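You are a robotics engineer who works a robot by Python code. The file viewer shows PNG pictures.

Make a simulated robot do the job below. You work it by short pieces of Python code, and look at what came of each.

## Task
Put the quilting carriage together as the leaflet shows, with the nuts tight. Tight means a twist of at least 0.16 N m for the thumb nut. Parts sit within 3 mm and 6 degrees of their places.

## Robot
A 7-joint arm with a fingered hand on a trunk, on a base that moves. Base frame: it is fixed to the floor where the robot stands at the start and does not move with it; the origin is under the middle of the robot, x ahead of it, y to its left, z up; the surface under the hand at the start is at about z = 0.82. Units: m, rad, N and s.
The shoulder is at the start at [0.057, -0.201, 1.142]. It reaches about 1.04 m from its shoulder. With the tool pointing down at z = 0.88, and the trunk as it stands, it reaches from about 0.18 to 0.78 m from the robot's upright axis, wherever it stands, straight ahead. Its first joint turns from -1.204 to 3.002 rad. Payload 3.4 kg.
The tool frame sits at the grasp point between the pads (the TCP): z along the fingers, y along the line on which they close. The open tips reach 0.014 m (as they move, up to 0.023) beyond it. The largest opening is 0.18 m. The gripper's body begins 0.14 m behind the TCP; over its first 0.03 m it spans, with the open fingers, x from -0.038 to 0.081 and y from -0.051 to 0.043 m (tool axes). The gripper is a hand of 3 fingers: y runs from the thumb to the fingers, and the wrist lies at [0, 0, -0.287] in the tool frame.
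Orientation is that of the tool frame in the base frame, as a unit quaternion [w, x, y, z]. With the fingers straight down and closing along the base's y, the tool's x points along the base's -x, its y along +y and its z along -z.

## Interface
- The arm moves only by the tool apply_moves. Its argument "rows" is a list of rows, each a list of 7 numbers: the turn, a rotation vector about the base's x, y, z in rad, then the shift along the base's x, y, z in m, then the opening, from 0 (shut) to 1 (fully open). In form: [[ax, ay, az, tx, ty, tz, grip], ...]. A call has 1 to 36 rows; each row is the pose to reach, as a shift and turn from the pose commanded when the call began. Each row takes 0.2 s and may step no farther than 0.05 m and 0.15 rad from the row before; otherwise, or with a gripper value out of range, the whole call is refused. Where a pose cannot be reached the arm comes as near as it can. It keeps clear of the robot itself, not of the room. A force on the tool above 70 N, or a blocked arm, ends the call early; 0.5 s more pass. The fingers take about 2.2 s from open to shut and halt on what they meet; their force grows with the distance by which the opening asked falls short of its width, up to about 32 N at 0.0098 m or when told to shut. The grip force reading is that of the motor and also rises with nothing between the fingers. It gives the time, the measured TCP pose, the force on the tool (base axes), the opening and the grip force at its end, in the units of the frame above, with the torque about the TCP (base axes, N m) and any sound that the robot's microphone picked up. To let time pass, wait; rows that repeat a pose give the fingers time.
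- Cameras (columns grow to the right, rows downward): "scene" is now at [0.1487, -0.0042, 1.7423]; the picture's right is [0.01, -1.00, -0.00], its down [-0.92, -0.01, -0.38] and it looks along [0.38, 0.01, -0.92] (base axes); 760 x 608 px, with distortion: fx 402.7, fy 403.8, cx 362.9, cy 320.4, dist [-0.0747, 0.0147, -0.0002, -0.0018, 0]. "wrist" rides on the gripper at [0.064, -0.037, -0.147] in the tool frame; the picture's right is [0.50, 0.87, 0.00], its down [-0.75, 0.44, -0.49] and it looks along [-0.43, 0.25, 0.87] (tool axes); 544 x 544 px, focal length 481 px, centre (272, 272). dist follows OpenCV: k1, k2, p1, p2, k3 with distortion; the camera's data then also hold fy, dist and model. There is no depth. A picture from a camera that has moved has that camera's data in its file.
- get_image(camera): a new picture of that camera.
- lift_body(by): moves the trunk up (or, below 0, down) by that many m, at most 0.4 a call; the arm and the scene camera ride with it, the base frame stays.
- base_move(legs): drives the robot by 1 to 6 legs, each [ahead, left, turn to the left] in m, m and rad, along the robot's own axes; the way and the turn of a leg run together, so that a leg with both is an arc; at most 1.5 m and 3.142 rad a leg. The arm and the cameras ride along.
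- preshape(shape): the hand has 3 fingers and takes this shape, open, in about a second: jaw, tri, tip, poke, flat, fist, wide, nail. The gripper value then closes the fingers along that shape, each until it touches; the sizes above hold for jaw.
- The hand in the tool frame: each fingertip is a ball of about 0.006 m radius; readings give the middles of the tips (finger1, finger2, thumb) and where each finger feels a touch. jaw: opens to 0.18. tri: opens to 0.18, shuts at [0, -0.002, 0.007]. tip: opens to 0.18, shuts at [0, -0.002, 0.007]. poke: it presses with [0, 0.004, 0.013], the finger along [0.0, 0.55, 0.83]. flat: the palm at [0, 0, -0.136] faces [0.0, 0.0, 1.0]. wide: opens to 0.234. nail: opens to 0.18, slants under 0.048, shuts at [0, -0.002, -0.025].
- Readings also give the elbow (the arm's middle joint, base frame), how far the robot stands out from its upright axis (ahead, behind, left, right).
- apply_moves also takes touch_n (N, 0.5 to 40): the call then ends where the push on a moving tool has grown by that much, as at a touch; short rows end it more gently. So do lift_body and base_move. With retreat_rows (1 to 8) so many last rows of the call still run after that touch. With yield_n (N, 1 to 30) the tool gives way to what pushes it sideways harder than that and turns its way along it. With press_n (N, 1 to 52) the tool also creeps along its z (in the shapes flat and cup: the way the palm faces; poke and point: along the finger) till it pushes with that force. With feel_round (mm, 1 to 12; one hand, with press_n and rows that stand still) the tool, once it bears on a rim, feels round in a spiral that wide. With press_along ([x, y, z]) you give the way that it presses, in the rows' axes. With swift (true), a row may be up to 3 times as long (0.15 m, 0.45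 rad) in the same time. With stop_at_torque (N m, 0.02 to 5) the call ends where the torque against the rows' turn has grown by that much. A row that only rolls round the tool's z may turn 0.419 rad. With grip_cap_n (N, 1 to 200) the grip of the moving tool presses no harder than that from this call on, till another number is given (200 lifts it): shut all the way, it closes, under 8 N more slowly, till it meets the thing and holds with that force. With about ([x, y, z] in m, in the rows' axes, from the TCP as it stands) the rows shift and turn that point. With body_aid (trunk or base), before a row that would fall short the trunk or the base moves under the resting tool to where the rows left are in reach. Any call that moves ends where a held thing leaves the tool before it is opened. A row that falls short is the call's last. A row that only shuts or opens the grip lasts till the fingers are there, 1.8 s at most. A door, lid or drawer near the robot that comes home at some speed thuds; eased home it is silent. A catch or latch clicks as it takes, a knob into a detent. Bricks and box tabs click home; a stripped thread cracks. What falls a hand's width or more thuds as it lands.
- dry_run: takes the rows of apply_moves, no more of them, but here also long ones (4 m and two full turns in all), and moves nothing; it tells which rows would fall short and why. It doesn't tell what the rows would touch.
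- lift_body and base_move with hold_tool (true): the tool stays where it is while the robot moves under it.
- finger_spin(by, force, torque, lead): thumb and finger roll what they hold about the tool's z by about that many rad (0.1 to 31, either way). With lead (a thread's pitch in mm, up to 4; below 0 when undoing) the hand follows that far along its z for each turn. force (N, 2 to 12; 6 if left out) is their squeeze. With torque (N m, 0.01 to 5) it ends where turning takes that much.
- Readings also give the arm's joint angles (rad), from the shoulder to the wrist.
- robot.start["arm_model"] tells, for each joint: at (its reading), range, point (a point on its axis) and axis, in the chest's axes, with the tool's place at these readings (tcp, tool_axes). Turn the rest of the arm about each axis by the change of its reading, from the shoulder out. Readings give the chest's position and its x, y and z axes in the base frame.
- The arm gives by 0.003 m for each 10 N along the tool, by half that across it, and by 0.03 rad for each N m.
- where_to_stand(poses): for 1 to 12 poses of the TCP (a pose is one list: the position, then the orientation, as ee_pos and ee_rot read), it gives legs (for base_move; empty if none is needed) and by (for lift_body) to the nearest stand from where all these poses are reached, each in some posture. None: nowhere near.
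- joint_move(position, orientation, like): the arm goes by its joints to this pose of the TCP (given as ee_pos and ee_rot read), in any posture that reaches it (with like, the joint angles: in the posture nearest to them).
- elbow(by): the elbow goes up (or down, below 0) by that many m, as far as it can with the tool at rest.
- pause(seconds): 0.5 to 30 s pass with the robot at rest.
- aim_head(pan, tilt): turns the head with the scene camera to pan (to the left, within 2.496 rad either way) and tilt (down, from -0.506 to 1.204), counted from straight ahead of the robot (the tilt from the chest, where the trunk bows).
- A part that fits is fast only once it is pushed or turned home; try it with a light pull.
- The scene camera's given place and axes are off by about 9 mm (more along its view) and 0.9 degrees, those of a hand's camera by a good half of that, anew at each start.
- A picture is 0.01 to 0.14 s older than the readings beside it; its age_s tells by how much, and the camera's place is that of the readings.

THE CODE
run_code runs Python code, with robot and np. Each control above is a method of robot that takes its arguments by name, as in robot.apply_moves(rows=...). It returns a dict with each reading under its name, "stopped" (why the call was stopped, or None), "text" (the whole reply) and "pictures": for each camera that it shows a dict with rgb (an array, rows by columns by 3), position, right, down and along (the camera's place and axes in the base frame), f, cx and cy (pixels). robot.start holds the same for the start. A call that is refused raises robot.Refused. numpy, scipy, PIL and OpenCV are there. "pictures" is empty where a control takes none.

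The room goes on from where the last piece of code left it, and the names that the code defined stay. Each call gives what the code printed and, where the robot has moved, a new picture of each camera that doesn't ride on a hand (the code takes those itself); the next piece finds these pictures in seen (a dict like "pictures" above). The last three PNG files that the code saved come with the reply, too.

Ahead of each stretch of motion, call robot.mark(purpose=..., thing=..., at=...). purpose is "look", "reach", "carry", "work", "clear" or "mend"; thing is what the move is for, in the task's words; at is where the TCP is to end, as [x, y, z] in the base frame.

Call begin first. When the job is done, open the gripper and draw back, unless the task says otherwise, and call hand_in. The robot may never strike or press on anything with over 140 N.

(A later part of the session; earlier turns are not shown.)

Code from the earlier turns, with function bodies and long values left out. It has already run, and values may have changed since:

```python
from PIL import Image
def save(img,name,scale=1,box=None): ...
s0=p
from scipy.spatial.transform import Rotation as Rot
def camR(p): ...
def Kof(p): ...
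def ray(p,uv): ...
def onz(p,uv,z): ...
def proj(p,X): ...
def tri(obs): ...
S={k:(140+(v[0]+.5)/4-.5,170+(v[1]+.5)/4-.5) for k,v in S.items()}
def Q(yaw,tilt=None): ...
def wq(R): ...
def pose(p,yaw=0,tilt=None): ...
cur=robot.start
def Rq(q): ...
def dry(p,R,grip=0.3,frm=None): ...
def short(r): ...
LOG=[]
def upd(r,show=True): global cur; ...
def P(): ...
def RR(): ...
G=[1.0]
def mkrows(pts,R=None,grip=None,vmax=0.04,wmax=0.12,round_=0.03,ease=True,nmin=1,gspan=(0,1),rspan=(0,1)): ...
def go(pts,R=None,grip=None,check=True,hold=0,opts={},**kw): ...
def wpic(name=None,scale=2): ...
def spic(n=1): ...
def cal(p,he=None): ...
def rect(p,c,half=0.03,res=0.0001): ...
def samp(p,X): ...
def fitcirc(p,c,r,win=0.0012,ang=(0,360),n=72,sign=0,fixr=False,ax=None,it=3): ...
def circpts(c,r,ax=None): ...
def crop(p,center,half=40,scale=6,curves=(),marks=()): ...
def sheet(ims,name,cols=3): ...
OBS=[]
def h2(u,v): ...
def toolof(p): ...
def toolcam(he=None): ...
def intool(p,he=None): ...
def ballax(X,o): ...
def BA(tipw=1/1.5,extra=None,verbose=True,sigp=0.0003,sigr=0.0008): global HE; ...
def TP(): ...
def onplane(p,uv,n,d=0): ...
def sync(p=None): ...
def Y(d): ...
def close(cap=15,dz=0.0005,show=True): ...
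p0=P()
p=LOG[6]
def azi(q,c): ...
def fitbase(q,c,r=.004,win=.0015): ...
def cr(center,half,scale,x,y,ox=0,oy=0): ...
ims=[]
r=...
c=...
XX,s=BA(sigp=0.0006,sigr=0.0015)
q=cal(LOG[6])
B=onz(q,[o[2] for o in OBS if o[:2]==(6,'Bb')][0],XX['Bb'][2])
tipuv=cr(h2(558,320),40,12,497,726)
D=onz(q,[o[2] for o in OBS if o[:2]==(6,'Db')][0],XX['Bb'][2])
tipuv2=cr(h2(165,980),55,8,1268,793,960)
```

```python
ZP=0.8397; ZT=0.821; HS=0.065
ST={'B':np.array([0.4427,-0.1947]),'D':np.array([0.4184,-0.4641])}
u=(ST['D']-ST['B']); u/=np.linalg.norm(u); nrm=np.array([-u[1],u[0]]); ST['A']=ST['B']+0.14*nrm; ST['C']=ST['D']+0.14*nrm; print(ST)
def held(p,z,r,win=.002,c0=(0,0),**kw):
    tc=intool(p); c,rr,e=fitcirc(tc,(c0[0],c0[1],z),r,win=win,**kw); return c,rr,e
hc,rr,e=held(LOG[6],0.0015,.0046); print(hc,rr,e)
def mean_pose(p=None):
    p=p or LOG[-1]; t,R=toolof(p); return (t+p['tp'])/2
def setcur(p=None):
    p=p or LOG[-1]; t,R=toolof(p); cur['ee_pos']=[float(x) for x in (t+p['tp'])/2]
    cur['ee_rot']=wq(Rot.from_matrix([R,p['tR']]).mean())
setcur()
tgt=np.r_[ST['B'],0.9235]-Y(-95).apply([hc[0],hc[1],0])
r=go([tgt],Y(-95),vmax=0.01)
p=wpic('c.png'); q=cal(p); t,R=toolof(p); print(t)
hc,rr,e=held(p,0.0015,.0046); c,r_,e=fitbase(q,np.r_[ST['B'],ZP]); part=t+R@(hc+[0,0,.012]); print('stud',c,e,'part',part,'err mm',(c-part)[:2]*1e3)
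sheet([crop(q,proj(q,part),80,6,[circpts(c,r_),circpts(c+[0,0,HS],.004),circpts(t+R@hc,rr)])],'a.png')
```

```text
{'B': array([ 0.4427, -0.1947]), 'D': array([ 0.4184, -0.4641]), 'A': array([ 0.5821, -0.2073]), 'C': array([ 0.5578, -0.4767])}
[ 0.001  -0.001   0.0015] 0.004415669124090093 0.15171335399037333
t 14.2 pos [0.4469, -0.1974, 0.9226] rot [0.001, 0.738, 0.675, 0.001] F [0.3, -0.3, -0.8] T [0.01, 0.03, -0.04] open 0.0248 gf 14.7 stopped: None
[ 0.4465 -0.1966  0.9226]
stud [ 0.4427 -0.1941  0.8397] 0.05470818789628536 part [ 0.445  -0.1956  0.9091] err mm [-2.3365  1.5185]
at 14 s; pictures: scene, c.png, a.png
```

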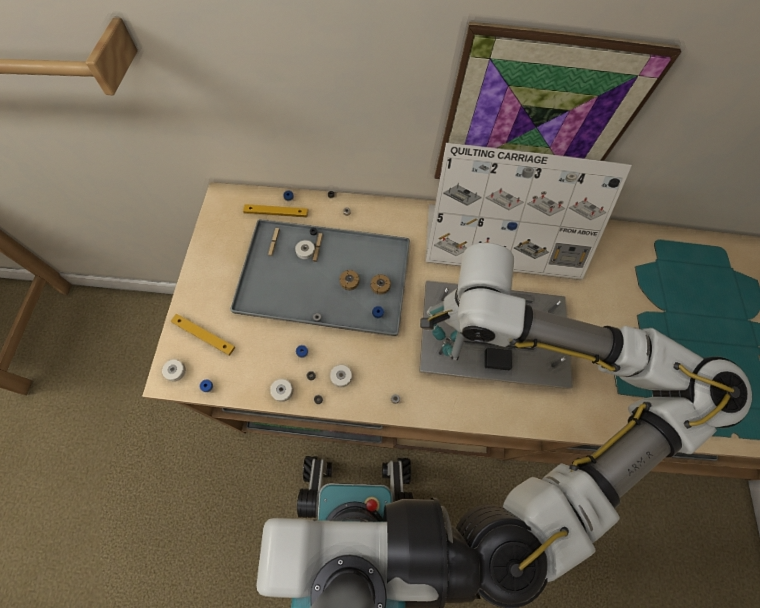

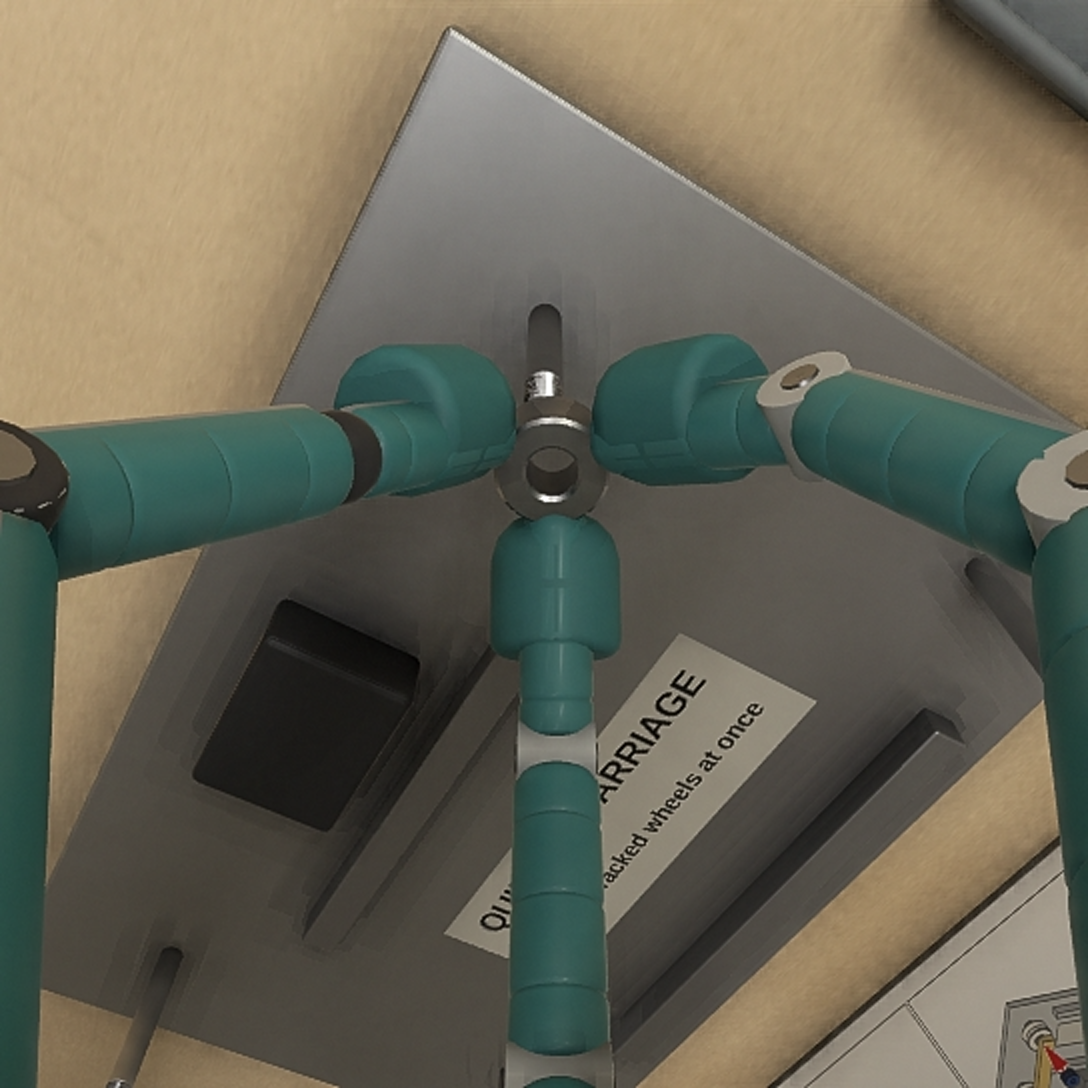

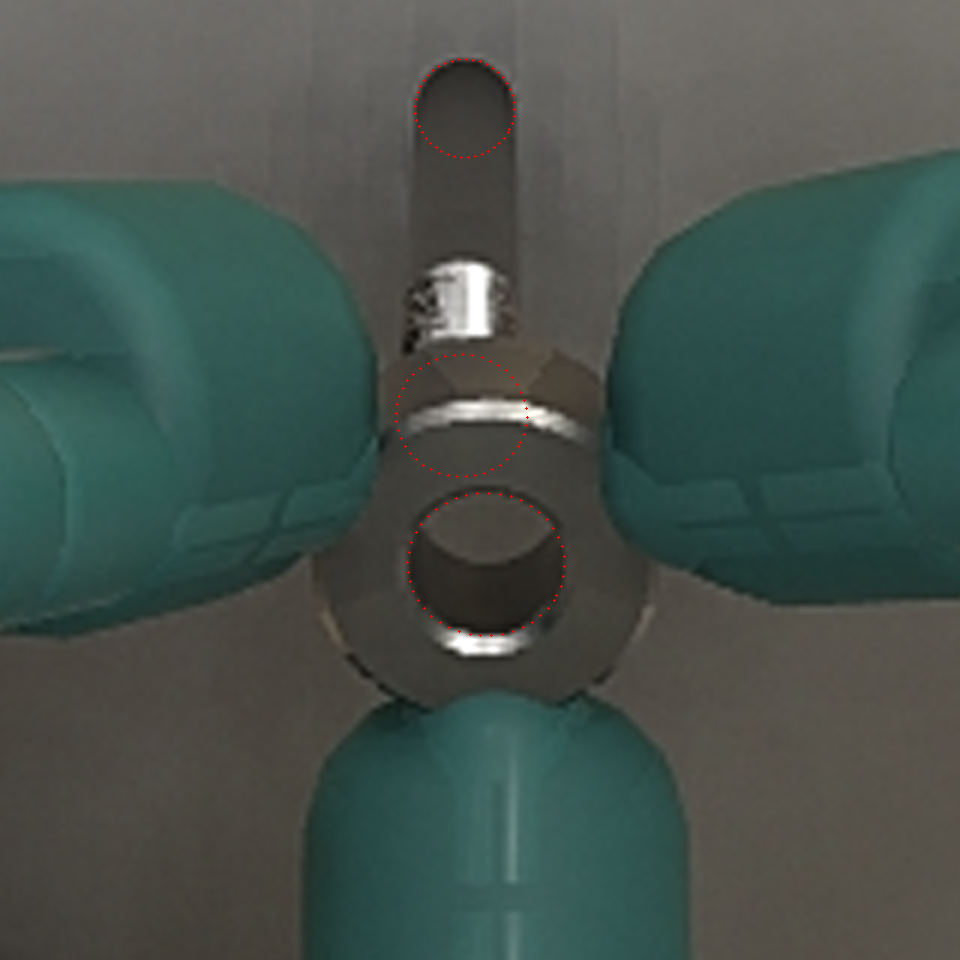

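```python
def rel(d,n=2,grip=None,rv=(0,0,0),hold=0,**opts):
    g=G[0] if grip is None else grip
    rows=[[float(x) for x in np.r_[np.array(rv)*k/n,np.array(d)*k/n,g]] for k in range(1,n+1)]; rows+=[rows[-1]]*hold
    r=robot.apply_moves(rows=rows,**opts); G[0]=g; return upd(r)
def align(st,zt,rh,hgt,name='a.png',zb=None,rb=.004,show=True):
    p=wpic(); q=cal(p); t,R=toolof(p)
    hc,rr,e1=held(p,zt,rh); c,r_,e=fitbase(q,np.r_[ST[st],ZP if zb is None else zb],rb); part=t+R@(hc+[0,0,hgt])
    print('tcp',t,'hole',hc*1e3,round(rr*1e3,2),round(e1,2),'stud',c,round(e,2),'gap mm',round((part[2]-ZP-HS)*1e3,1),'err mm',(c-part)[:2]*1e3)
    if show: sheet([crop(q,proj(q,part),80,6,[circpts(c,r_),circpts(np.r_[c[:2],ZP+HS],.004),circpts(t+R@hc,rr)])],name)
    return (c-part)[:2],part[2]-ZP-HS
r=rel((-0.0023,0.0015,-0.002),2)
err,gap=align('B',0.002,.0045,.0115)
```

```text
t 15.0 pos [0.4432, -0.1972, 0.9221] rot [0.001, 0.738, 0.675, 0.001] F [0.5, 0.0, -0.9] T [-0.02, 0.03, -0.02] open 0.0248 gf 15.0 stopped: None
tcp [ 0.4441 -0.1955  0.922 ] hole [ 0.7273 -1.4684  2.    ] 4.46 0.16 stud [ 0.4423 -0.1944  0.8397] 0.04 gap mm 3.7 err mm [-0.3624  0.3198]
at 15 s; pictures: scene, a.png
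```

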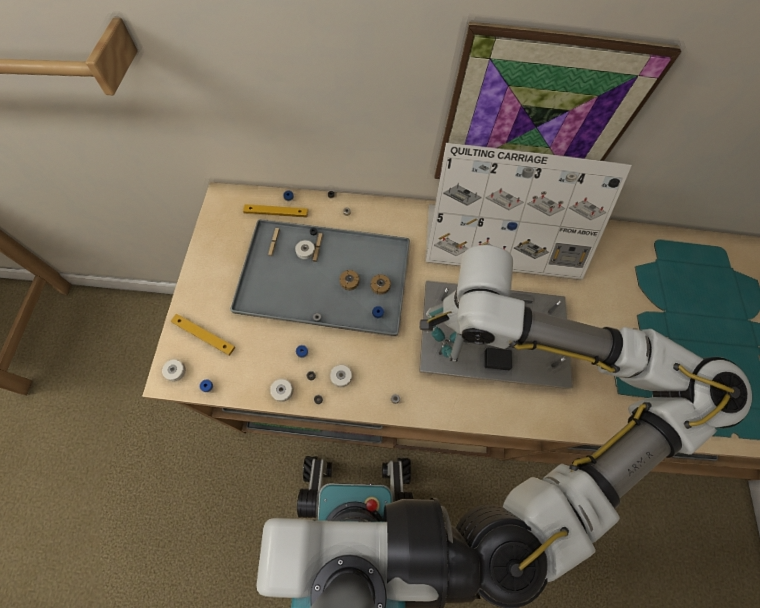

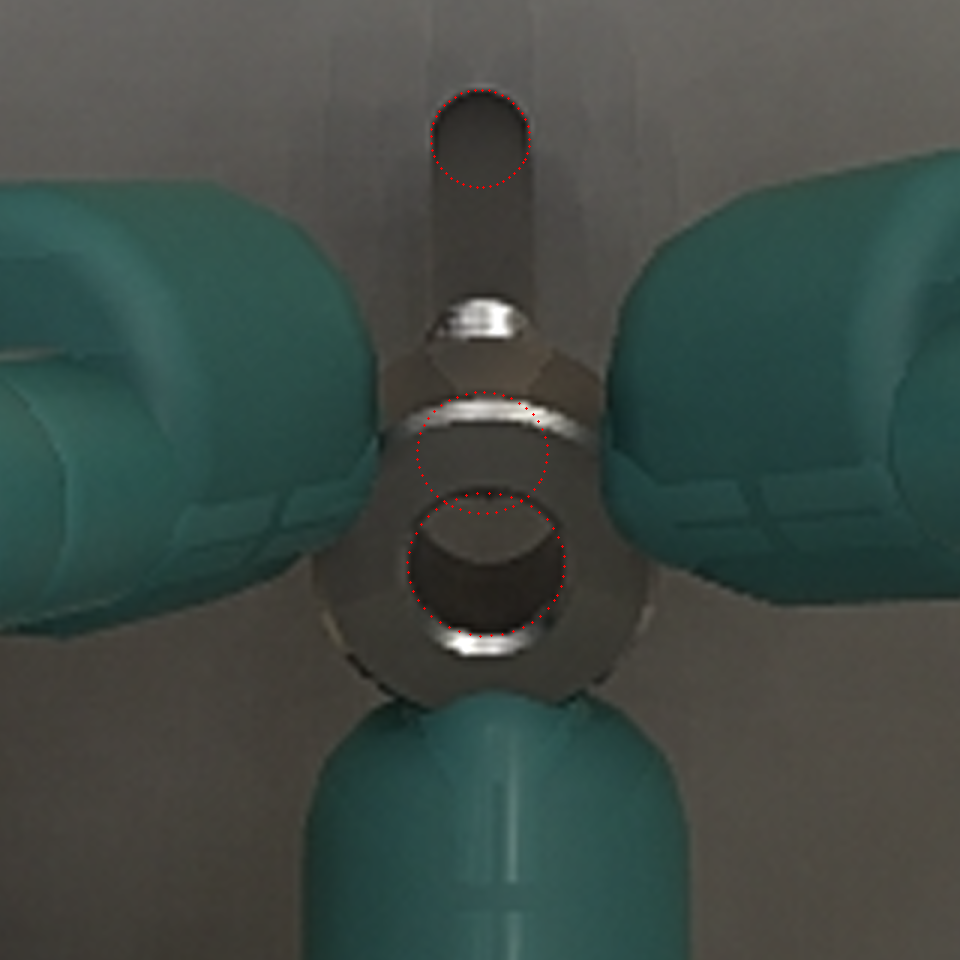

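```python
def slide(err,gap,depth,touch=4.0,slow=0.008,over=0.003,**opts):
    rows=[]; z=0
    zs=list(np.arange(0.002,gap+slow,0.002)); z=zs[-1] if zs else 0
    tot=gap+depth+over
    n=int(np.ceil((tot-z-0.008)/0.005))
    if n>0: zs+=list(np.linspace(z,tot-0.008,n+1)[1:]); z=zs[-1]
    n=int(np.ceil((tot-z)/0.002)); zs+=list(np.linspace(z,tot,n+1)[1:])
    rows=[[0,0,0,float(err[0]),float(err[1]),-float(z),G[0]] for z in zs]
    z0=P()[2]; r=robot.apply_moves(rows=rows,touch_n=touch,**opts); upd(r); print('sank mm',round((z0-P()[2])*1e3,1),'expected',round((gap+depth)*1e3,1)); return r
r=slide(err,gap,HS)
print(r['fingertips'])
p=wpic('c.png'); print(toolof(p)[0])
```

```text
t 19.6 pos [0.4422, -0.1963, 0.8526] rot [0.001, 0.738, 0.675, 0.001] F [0.6, -0.8, 2.5] T [0.01, 0.03, 0.01] open 0.0243 gf 14.7 stopped: None
sank mm 69.5 expected 68.7
[[0.0121, 0.0059, 0.005], [-0.0116, 0.007, 0.0048], [0.0006, -0.014, 0.0047]]
[ 0.4427 -0.195   0.8522]
at 20 s; pictures: scene, c.png
```

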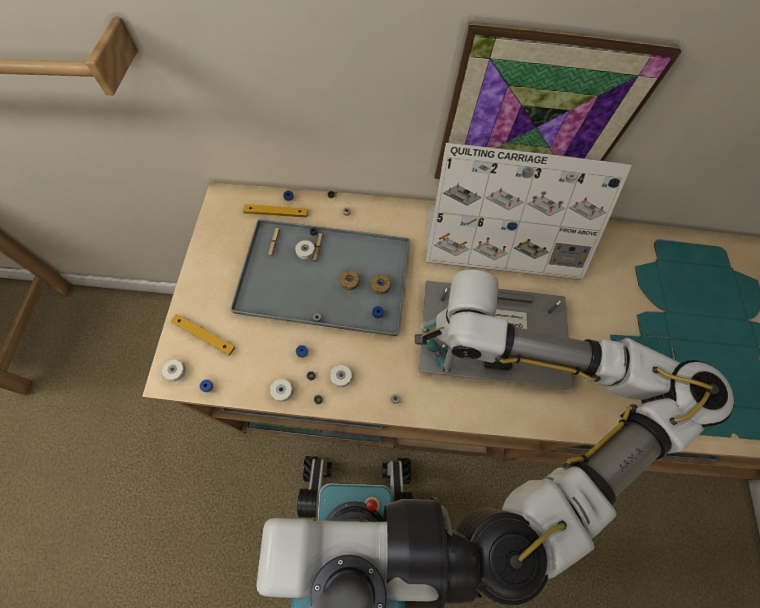

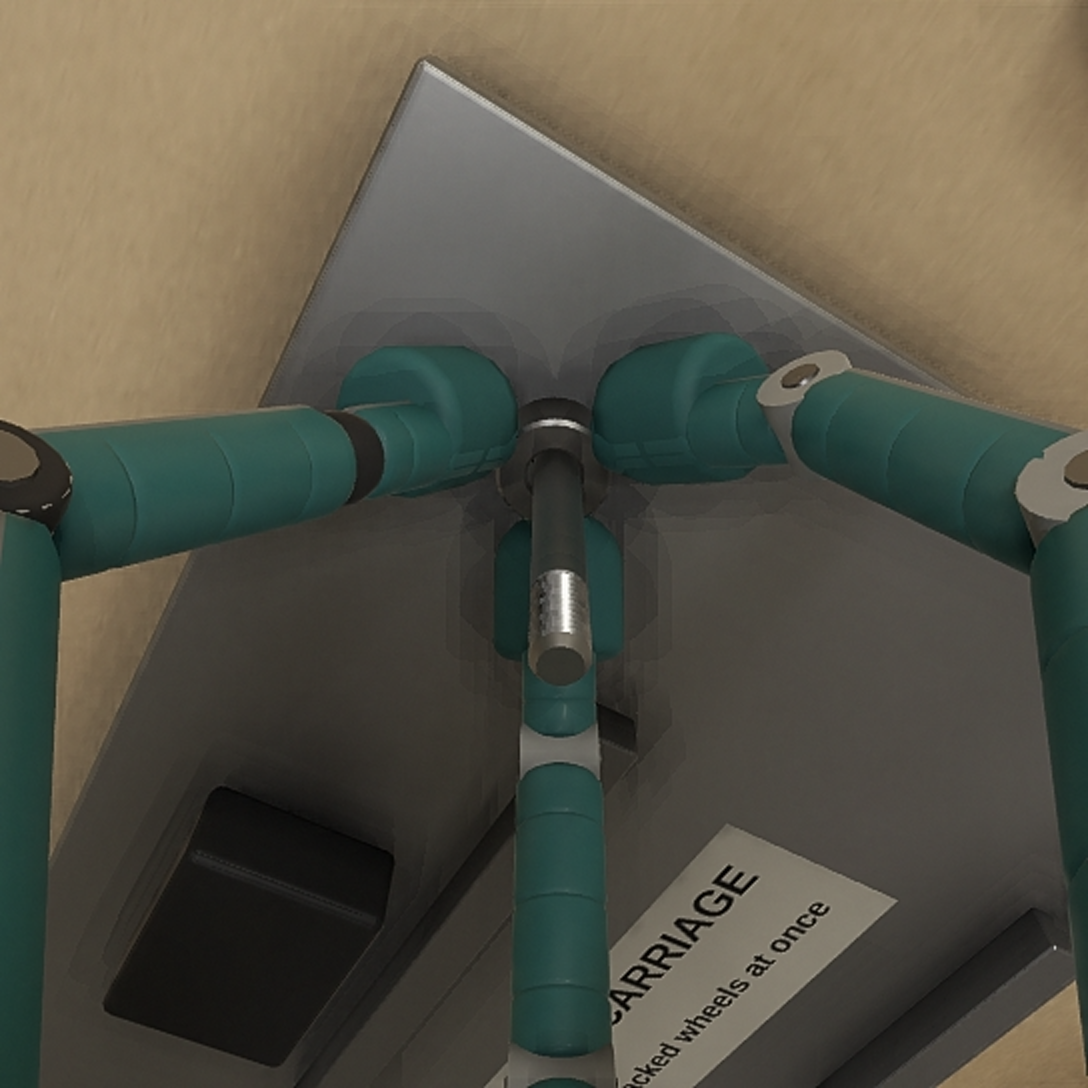

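```python
sc=seen['scene']
# scene camera correction from known points (affine in the table plane)
print(onz(s0,S['sp1'],.833),onz(s0,S['sp2'],.833),onz(s0,S['wh1'],.839))
for yaw in (-95,-60,-30,0):
  for z in (.88,.835):
    print(yaw,z,short(dry((.335,-.087,z),Y(yaw))))
am=robot.start['arm_model']
def fk(qj,st=None):
    st=st or cur
    R=np.eye(3); t=np.zeros(3); pts=[]
    for i in range(7):
        a=np.array(am['axis'][i]); a/=np.linalg.norm(a); pt=np.array(am['point'][i]); pts.append(R@pt+t)
        Ri=Rot.from_rotvec(a*(qj[i]-am['at'][i])).as_matrix(); t=t+R@(pt-Ri@pt); R=R@Ri
    C=np.array(st['chest axes']).T; c=np.array(st['chest position'])
    return c+C@(R@np.array(am['tcp'])+t), C@R@np.array(am['tool_axes']).T, [c+C@x for x in pts]
t,R,pts=fk(cur['joint angles']); print(t,cur['ee_pos']); print(np.array(pts)); print(cur['joint angles'])
for j4 in (2.0,2.3,2.513):
    qj=list(cur['joint angles']); qj[3]=j4; _,_,pp=fk(qj); print(j4,np.linalg.norm(pp[5]-pp[1]),np.linalg.norm(pp[6]-pp[1]))
```

```text
[ 0.3403 -0.0726  0.833 ] [ 0.4616 -0.0415  0.833 ] [0.392  0.0517 0.839 ]
-95 0.88 would fall short: row 1 (row 1: joint 4 at its end; short by 0.113 m and 0.0 rad; another posture of the arm reaches the last pose)
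-95 0.835 would fall short: row 1 (row 1: joint 4 at its end; short by 0.111 m and 0.0 rad; another posture of the arm reaches the last pose)
-60 0.88 would fall short: row 1 (row 1: joint 4 at its end; short by 0.113 m and 0.436 rad; another posture of the arm reaches the last pose)
-60 0.835 would fall short: row 1 (row 1: joint 4 at its end; short by 0.112 m and 0.436 rad; another posture of the arm reaches the last pose)
-30 0.88 would fall short: row 1 (row 1: joint 4 at its end; short by 0.113 m and 0.82 rad; another posture of the arm reaches the last pose)
-30 0.835 would fall short: row 1 (row 1: joint 4 at its end; short by 0.111 m and 0.803 rad; another posture of the arm reaches the last pose)
0 0.88 would fall short: row 1 (row 1: joint 4 at its end; short by 0.113 m and 1.204 rad; another posture of the arm reaches the last pose)
0 0.835 would fall short: row 1 (row 1: joint 4 at its end; short by 0.11 m and 1.169 rad; another posture of the arm reaches the last pose)
[ 0.4396 -0.1926  0.8548] [0.4422, -0.1963, 0.8526]
[[ 0.0589 -0.1278  1.1358]
 [ 0.059  -0.2027  1.1357]
 [ 0.1155 -0.3034  1.1373]
 [ 0.2754 -0.5225  1.1415]
 [ 0.328  -0.4168  1.142 ]
 [ 0.4381 -0.1918  1.1421]
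 [ 0.4383 -0.192   1.0871]]
[1.733, 1.059, -1.585, 2.443, 1.585, -1.571, 1.47]
2.0 0.5132841248755332 0.5155649968968673
2.3 0.4249008446576761 0.4277667577235933
2.513 0.35626217818294453 0.35980975791997305
at 20 s; pictures: scene
```

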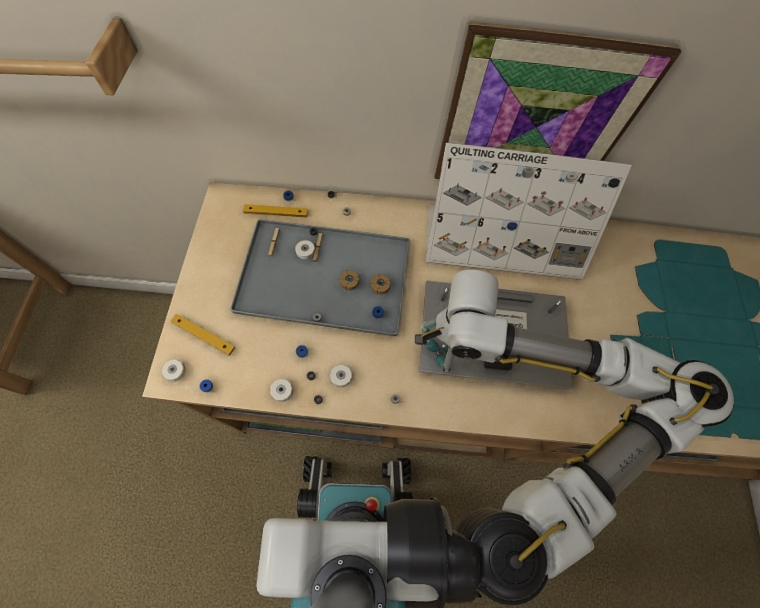

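```python
def release(op,top,dz=0.001):
    g=op/0.18
    r=robot.apply_moves(rows=[[0,0,0,0,0,dz,g],[0,0,0,0,0,dz,g]]); G[0]=g; upd(r); 
    if r.get('touch'): print('touch',r['touch'])
    if top: return go([(P()[0],P()[1],top)],None)
robot.mark(purpose='clear',thing='grey spacer',at=[0.443,-0.195,0.935])
release(0.036,0.935)
p=wpic('a.png',1)
robot.mark(purpose='reach',thing='grey spacer',at=[0.335,-0.087,0.835])
r=upd(robot.base_move(legs=[[-0.08,0,0]])); print(r['robot x, y, heading'],r['chest position'])
r=go([(0.335,-0.087,0.90),(0.335,-0.087,0.865)],Y(-70))
print(r['joint angles'])
p=wpic('c.png'); q=cal(p); c,rr,e=fitcirc(q,(0.335,-0.087,0.8325),.0046,win=.003); print(c,rr,e)
sheet([crop(q,proj(q,c),60,6,[circpts(c,rr)])],'b.png')
```

```text
t 20.5 pos [0.4431, -0.1946, 0.8521] rot [0.001, 0.738, 0.675, 0.001] F [0.0, 0.3, 0.5] T [0.0, -0.02, 0.02] open 0.0344 gf 0.0 stopped: None
t 21.8 pos [0.4412, -0.1976, 0.9363] rot [0.001, 0.738, 0.675, 0.001] F [-0.2, 0.3, -0.5] T [-0.03, -0.02, 0.0] open 0.0367 gf 0.1 stopped: None
t 23.1 pos [0.3603, -0.1973, 0.9362] rot [0.001, 0.738, 0.675, 0.001] F [-0.2, 0.0, 0.7] T [-0.01, -0.04, 0.01] open 0.0367 gf 0.1 stopped: None
[-0.0827, 0.0007, 0.002] [-0.0372, -0.005, 1.1324]
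t 24.7 pos [0.3332, -0.0845, 0.8657] rot [0.0, 0.574, 0.819, -0.003] F [-0.1, 0.7, -0.3] T [0.0, 0.0, 0.01] open 0.0367 gf 0.1 stopped: None
[1.763, 0.768, -1.559, 2.463, 1.641, -1.576, 1.346]
[ 0.334  -0.088   0.8325] 0.004720644266384783 0.31928701005960936
at 25 s; pictures: scene, a.png, c.png, b.png
```

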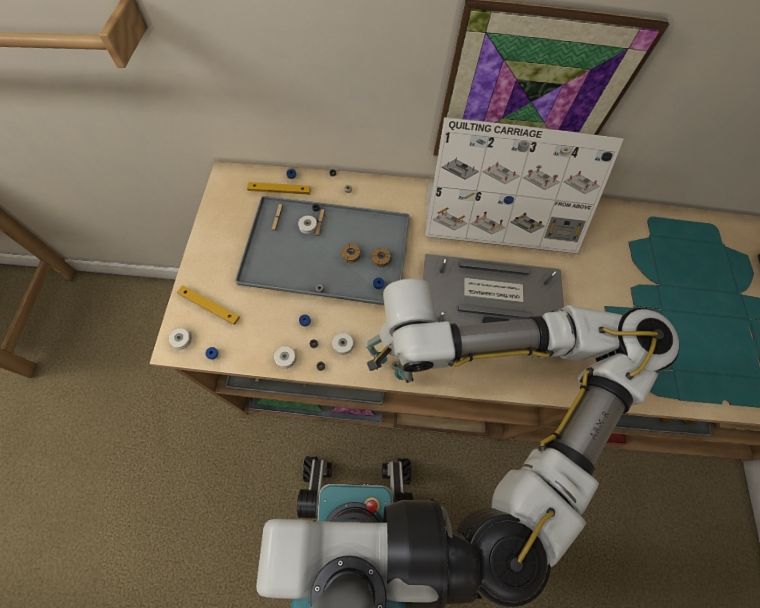

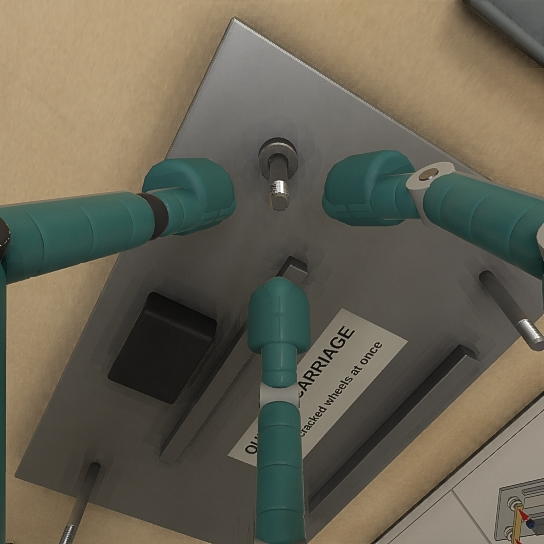

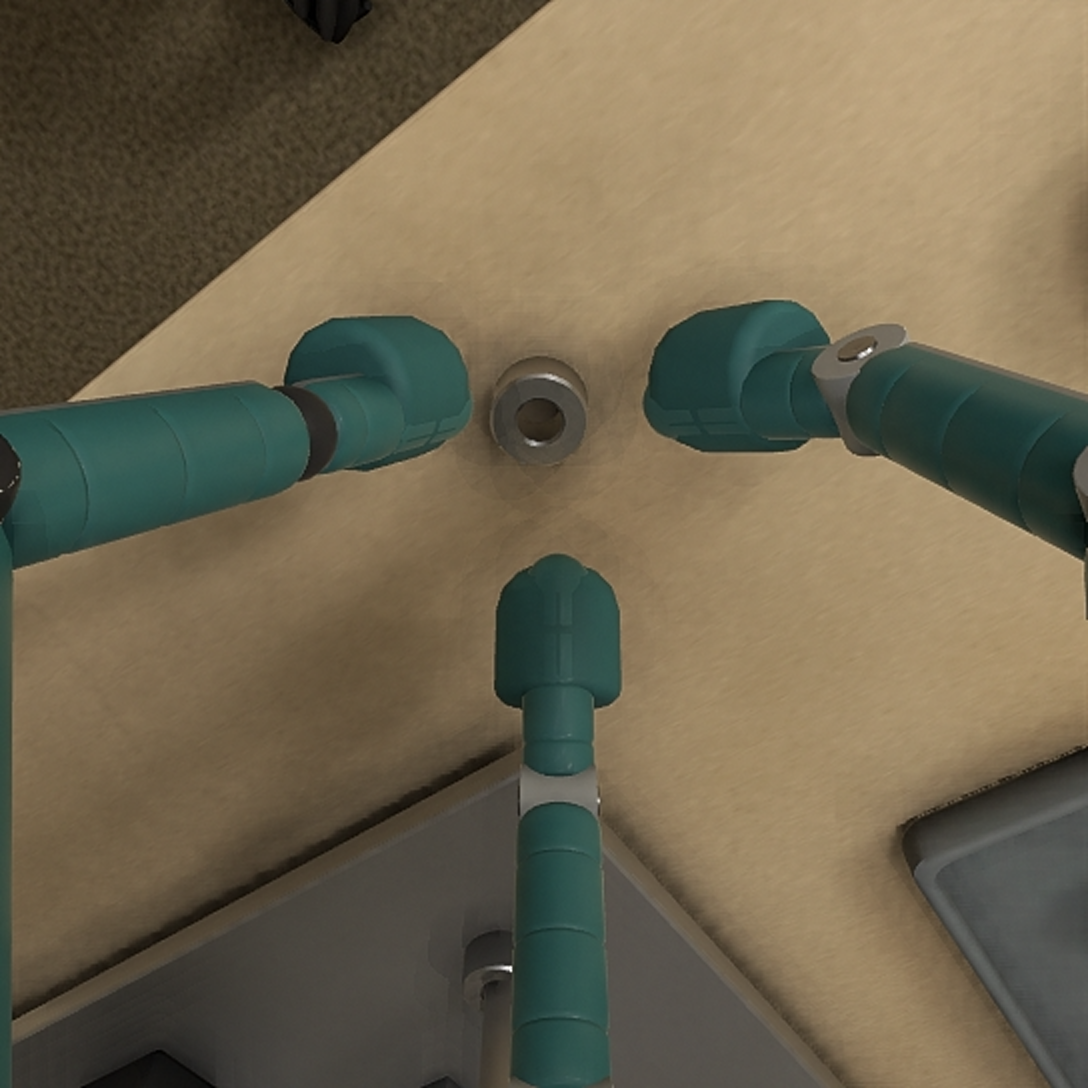

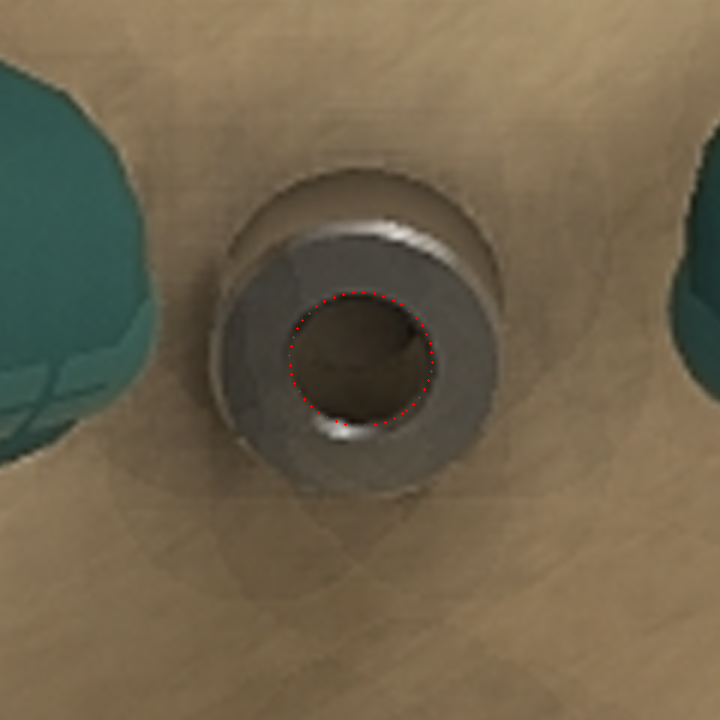

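```python
def down_to(c,ztouch,touch=2.0,R=None):
    t,_=toolof(LOG[-1]); d=np.array(c[:2])-t[:2]; z0=mean_pose()[2]; tot=z0-ztouch+0.003
    zs=[]; z=0
    while z<tot-1e-6:
        z=min(tot,z+(0.005 if tot-z>0.010 else 0.002)); zs.append(z)
    rv=np.zeros(3) if R is None else (R*RR().inv()).as_rotvec()
    rows=[[float(x) for x in np.r_[rv*min(1,(k+1)/2),d*min(1,(k+1)/2),-z,G[0]]] for k,z in enumerate(zs)]
    return upd(robot.apply_moves(rows=rows,touch_n=touch))
def hover_target(st,hc,yaw,zb,gap):
    return np.r_[ST[st],ZP+HS+gap+zb]-Y(yaw).apply([hc[0],hc[1],0])
ZP=0.8392
down_to(c,0.8345); close(15)
p=wpic(); hc,rr,e=held(p,0.002,.0045); print(hc,rr,e); setcur()
robot.mark(purpose='carry',thing='grey spacer',at=[0.418,-0.464,0.853])
tg=hover_target('D',hc,-95,.0135,.006); p0=P()
r=go([p0+[0,0,0.06],(0.35,-0.2,0.94),(tg[0]-0.01,tg[1]+0.04,0.945),tg+[0,0,0.015],tg],Y(-95),round_=0.05,vmax=0.045)
err,gap=align('D',0.002,.0045,.0115); save(LOG[-1]['rgb'],'c.png',2)
```

```text
t 27.2 pos [0.3353, -0.0903, 0.8336] rot [-0.001, 0.575, 0.818, -0.001] F [-0.3, -0.6, 1.1] T [-0.04, -0.04, -0.01] open 0.036 gf 0.2 stopped: stopped in row 10: the force on the tool changed by as much as was asked; the commanded pose now lies on the row's line, as far along as the tool got
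t 28.3 pos [0.3342, -0.0906, 0.8364] rot [-0.001, 0.575, 0.818, -0.002] F [0.9, -0.6, 0.3] T [-0.02, -0.01, -0.01] open 0.0263 gf 14.9 stopped: None
touch [[0.0074, 0.0032, 0.0045], [-0.007, 0.0038, 0.0045], [-0.0004, -0.0117, 0.0046]]
tips [[0.0096, 0.007, 0.0052], [-0.0096, 0.0065, 0.0045], [0.0001, -0.015, 0.0052]]
[ 0.0008 -0.0025  0.002 ] 0.004678407773867255 0.24321010681098465
t 31.2 pos [0.4198, -0.4646, 0.9226] rot [0.002, 0.735, 0.678, 0.001] F [0.6, -0.5, -0.4] T [-0.01, 0.02, 0.0] open 0.0252 gf 15.0 stopped: None
tcp [ 0.4215 -0.4645  0.924 ] hole [ 0.529 -2.888  2.   ] 4.46 0.14 stud [ 0.419  -0.4642  0.8392] 0.05 gap mm 6.3 err mm [ 0.263  -0.3529]
at 31 s; pictures: scene, a.png, c.png
```

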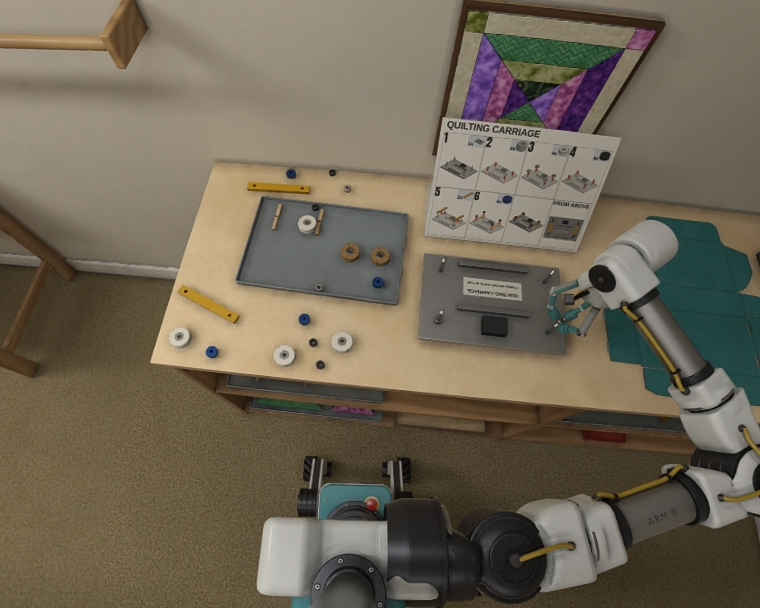

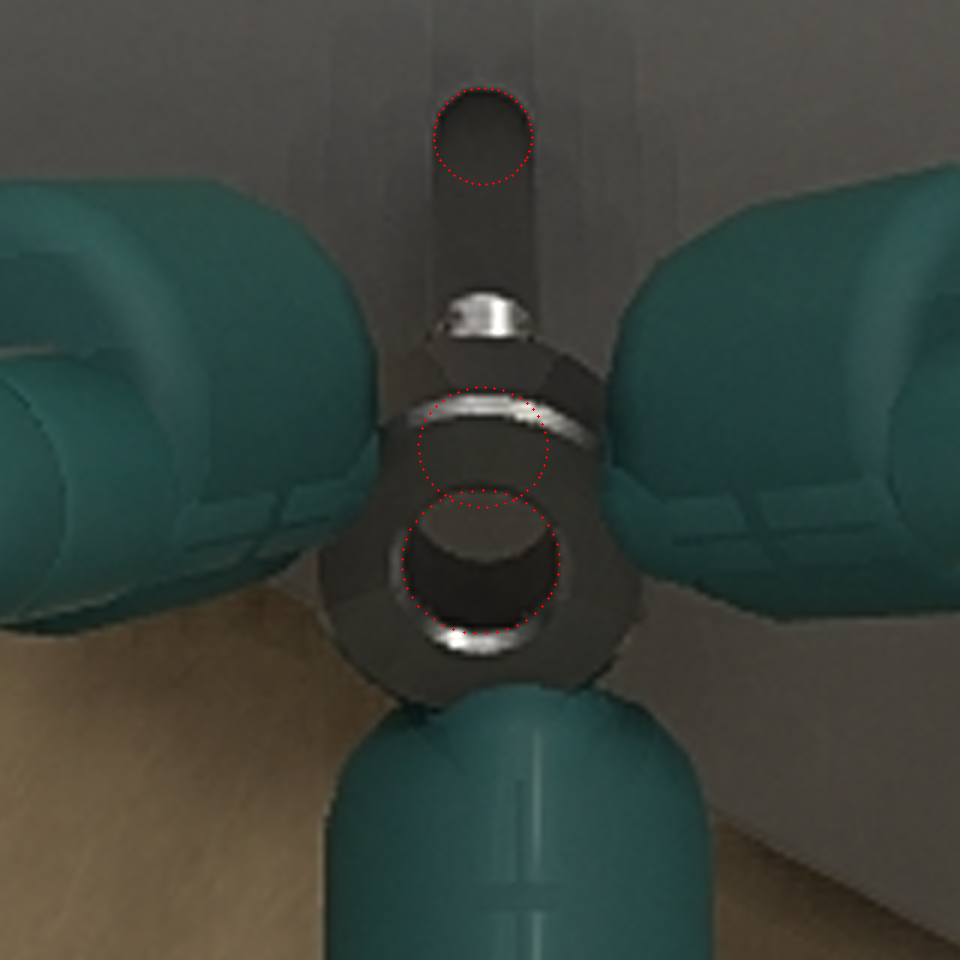

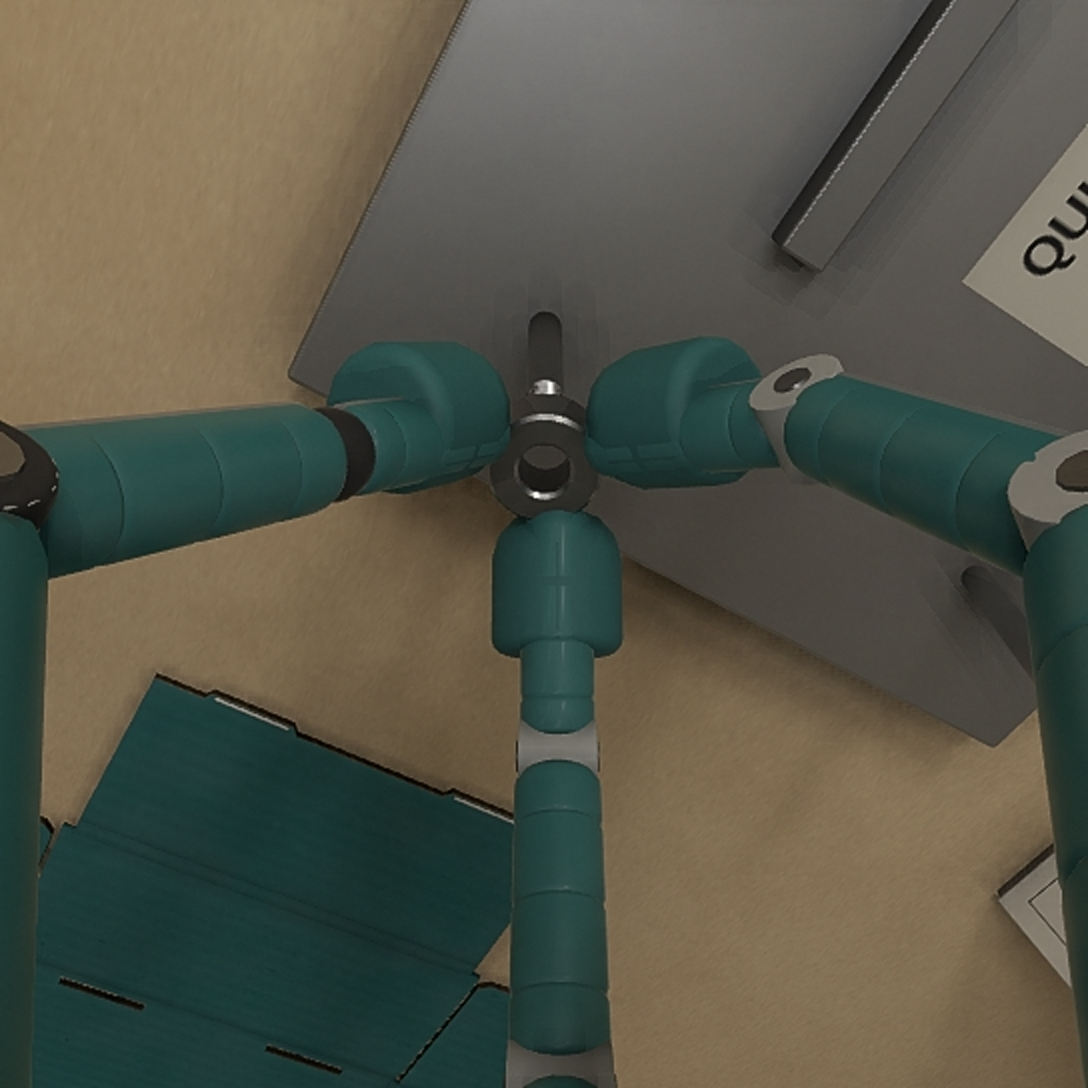

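```python
ST['D']=np.array([0.4187,-0.4642])
r=slide(err,gap,HS)
assert abs(P()[2]-0.8527)<0.004
robot.mark(purpose='clear',thing='grey spacer',at=[0.42,-0.464,0.935])
release(0.032,None)
robot.mark(purpose='reach',thing='grey spacer',at=[0.53,0.104,0.837])
p0=P()
r=go([(p0[0],p0[1],0.965),(0.50,-0.1,0.965),(0.532,0.104,0.92),(0.532,0.104,0.87)],Y(-37),round_=0.035,vmax=0.048,rspan=(0.15,0.9))
p=wpic('c.png'); q=cal(p); c,rr,e=fitcirc(q,(0.5285,0.1042,0.8355),.0046,win=.003); print(c,rr,e)
Image.fromarray(rect(q,np.r_[c[:2],.8355],0.05)).save('a.png')
```

```text
t 33.9 pos [0.4199, -0.4663, 0.9004] rot [0.003, 0.735, 0.678, 0.001] F [-2.5, 1.3, -0.3] T [0.01, -0.01, -0.03] open 0.0249 gf 15.0 stopped: stopped in row 11: the force on the tool changed by as much as was asked; the commanded pose now lies on the row's line, as far along as the tool got
sank mm 22.2 expected 71.3
Traceback (most recent call last):
  File "code26", line 4, in <module>
    assert abs(P()[2]-0.8527)<0.004
           ^^^^^^^^^^^^^^^^^^^^^^^^
AssertionError
at 34 s; pictures: scene
```

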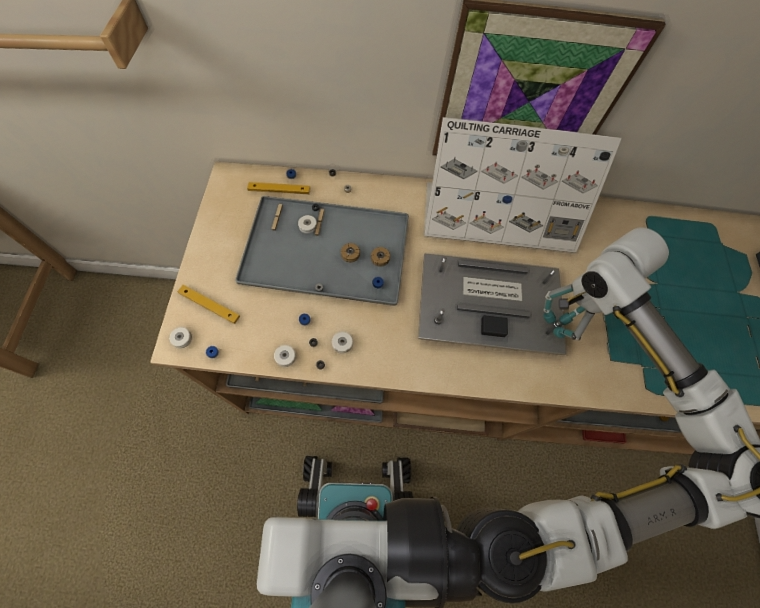

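```python
p=wpic(); sheet([crop(p,(275,230),80,6)],'a.png'); print(toolof(p)[0])
```

```text
[ 0.4208 -0.4651  0.901 ]
at 34 s; pictures: a.png
```

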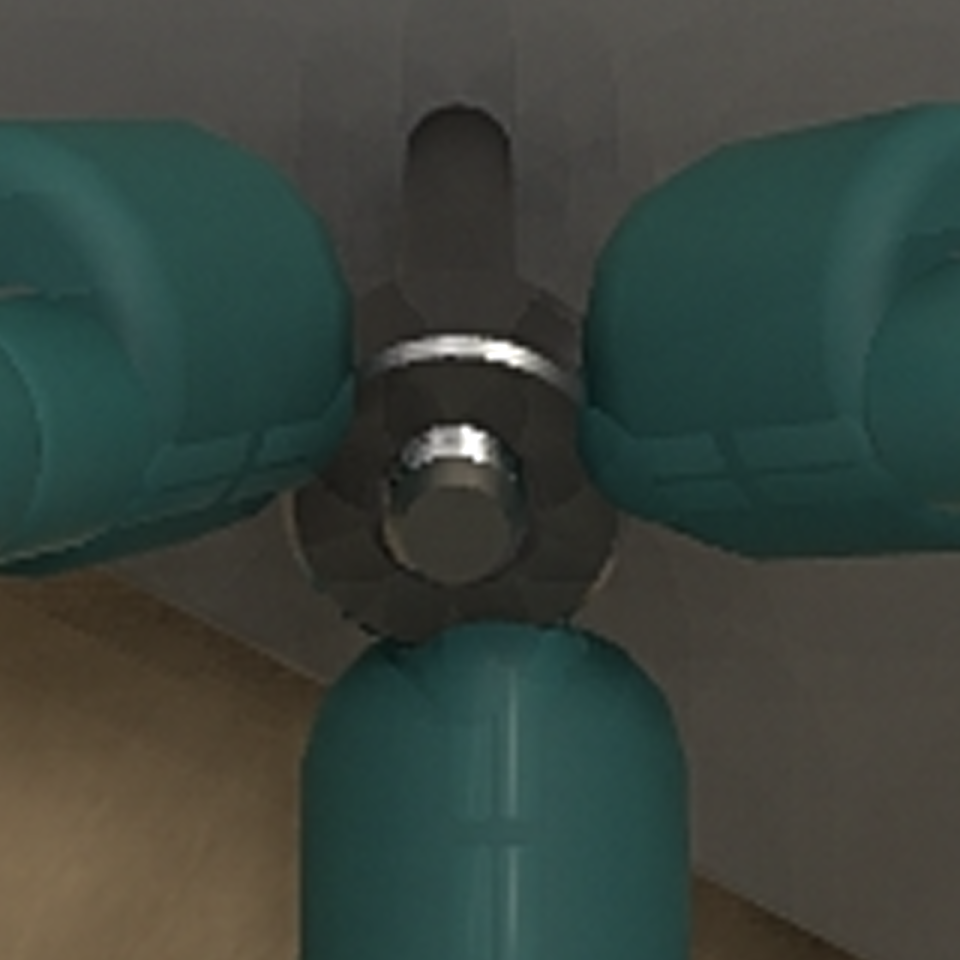

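```python
r=slide((-0.0007,0.0004),0,mean_pose()[2]-0.8527,touch=6,slow=0)
print(r['fingertips'])
assert abs(P()[2]-0.8527)<0.004
robot.mark(purpose='clear',thing='grey spacer',at=[0.42,-0.464,0.935])
release(0.032,None)
robot.mark(purpose='reach',thing='grey spacer',at=[0.53,0.104,0.837])
p0=P()
r=go([(p0[0],p0[1],0.965),(0.50,-0.1,0.965),(0.532,0.104,0.92),(0.532,0.104,0.87)],Y(-37),round_=0.035,vmax=0.048,rspan=(0.15,0.9))
p=wpic('c.png'); q=cal(p); c,rr,e=fitcirc(q,(0.5285,0.1042,0.8355),.0046,win=.003); print(c,rr,e)
Image.fromarray(rect(q,np.r_[c[:2],.8355],0.05)).save('a.png')
```

```text
t 36.8 pos [0.421, -0.4646, 0.8521] rot [0.003, 0.735, 0.678, 0.002] F [0.2, 0.5, 3.1] T [0.02, 0.03, 0.0] open 0.0249 gf 14.7 stopped: None
sank mm 48.3 expected 48.0
[[0.0101, 0.0045, 0.0051], [-0.0106, 0.0056, 0.0053], [-0.0004, -0.016, 0.0044]]
t 37.7 pos [0.4201, -0.465, 0.8511] rot [0.003, 0.735, 0.678, 0.001] F [0.2, 0.2, -0.6] T [-0.01, -0.03, -0.01] open 0.0304 gf 0.2 stopped: None
t 41.5 pos [0.5337, 0.102, 0.87] rot [-0.001, 0.318, 0.948, -0.001] F [0.4, 0.1, 0.0] T [0.0, 0.0, 0.01] open 0.0315 gf 0.1 stopped: None
[0.5277 0.103  0.8355] 0.004745633989518295 0.1841839007501891
at 42 s; pictures: scene, c.png, a.png
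```

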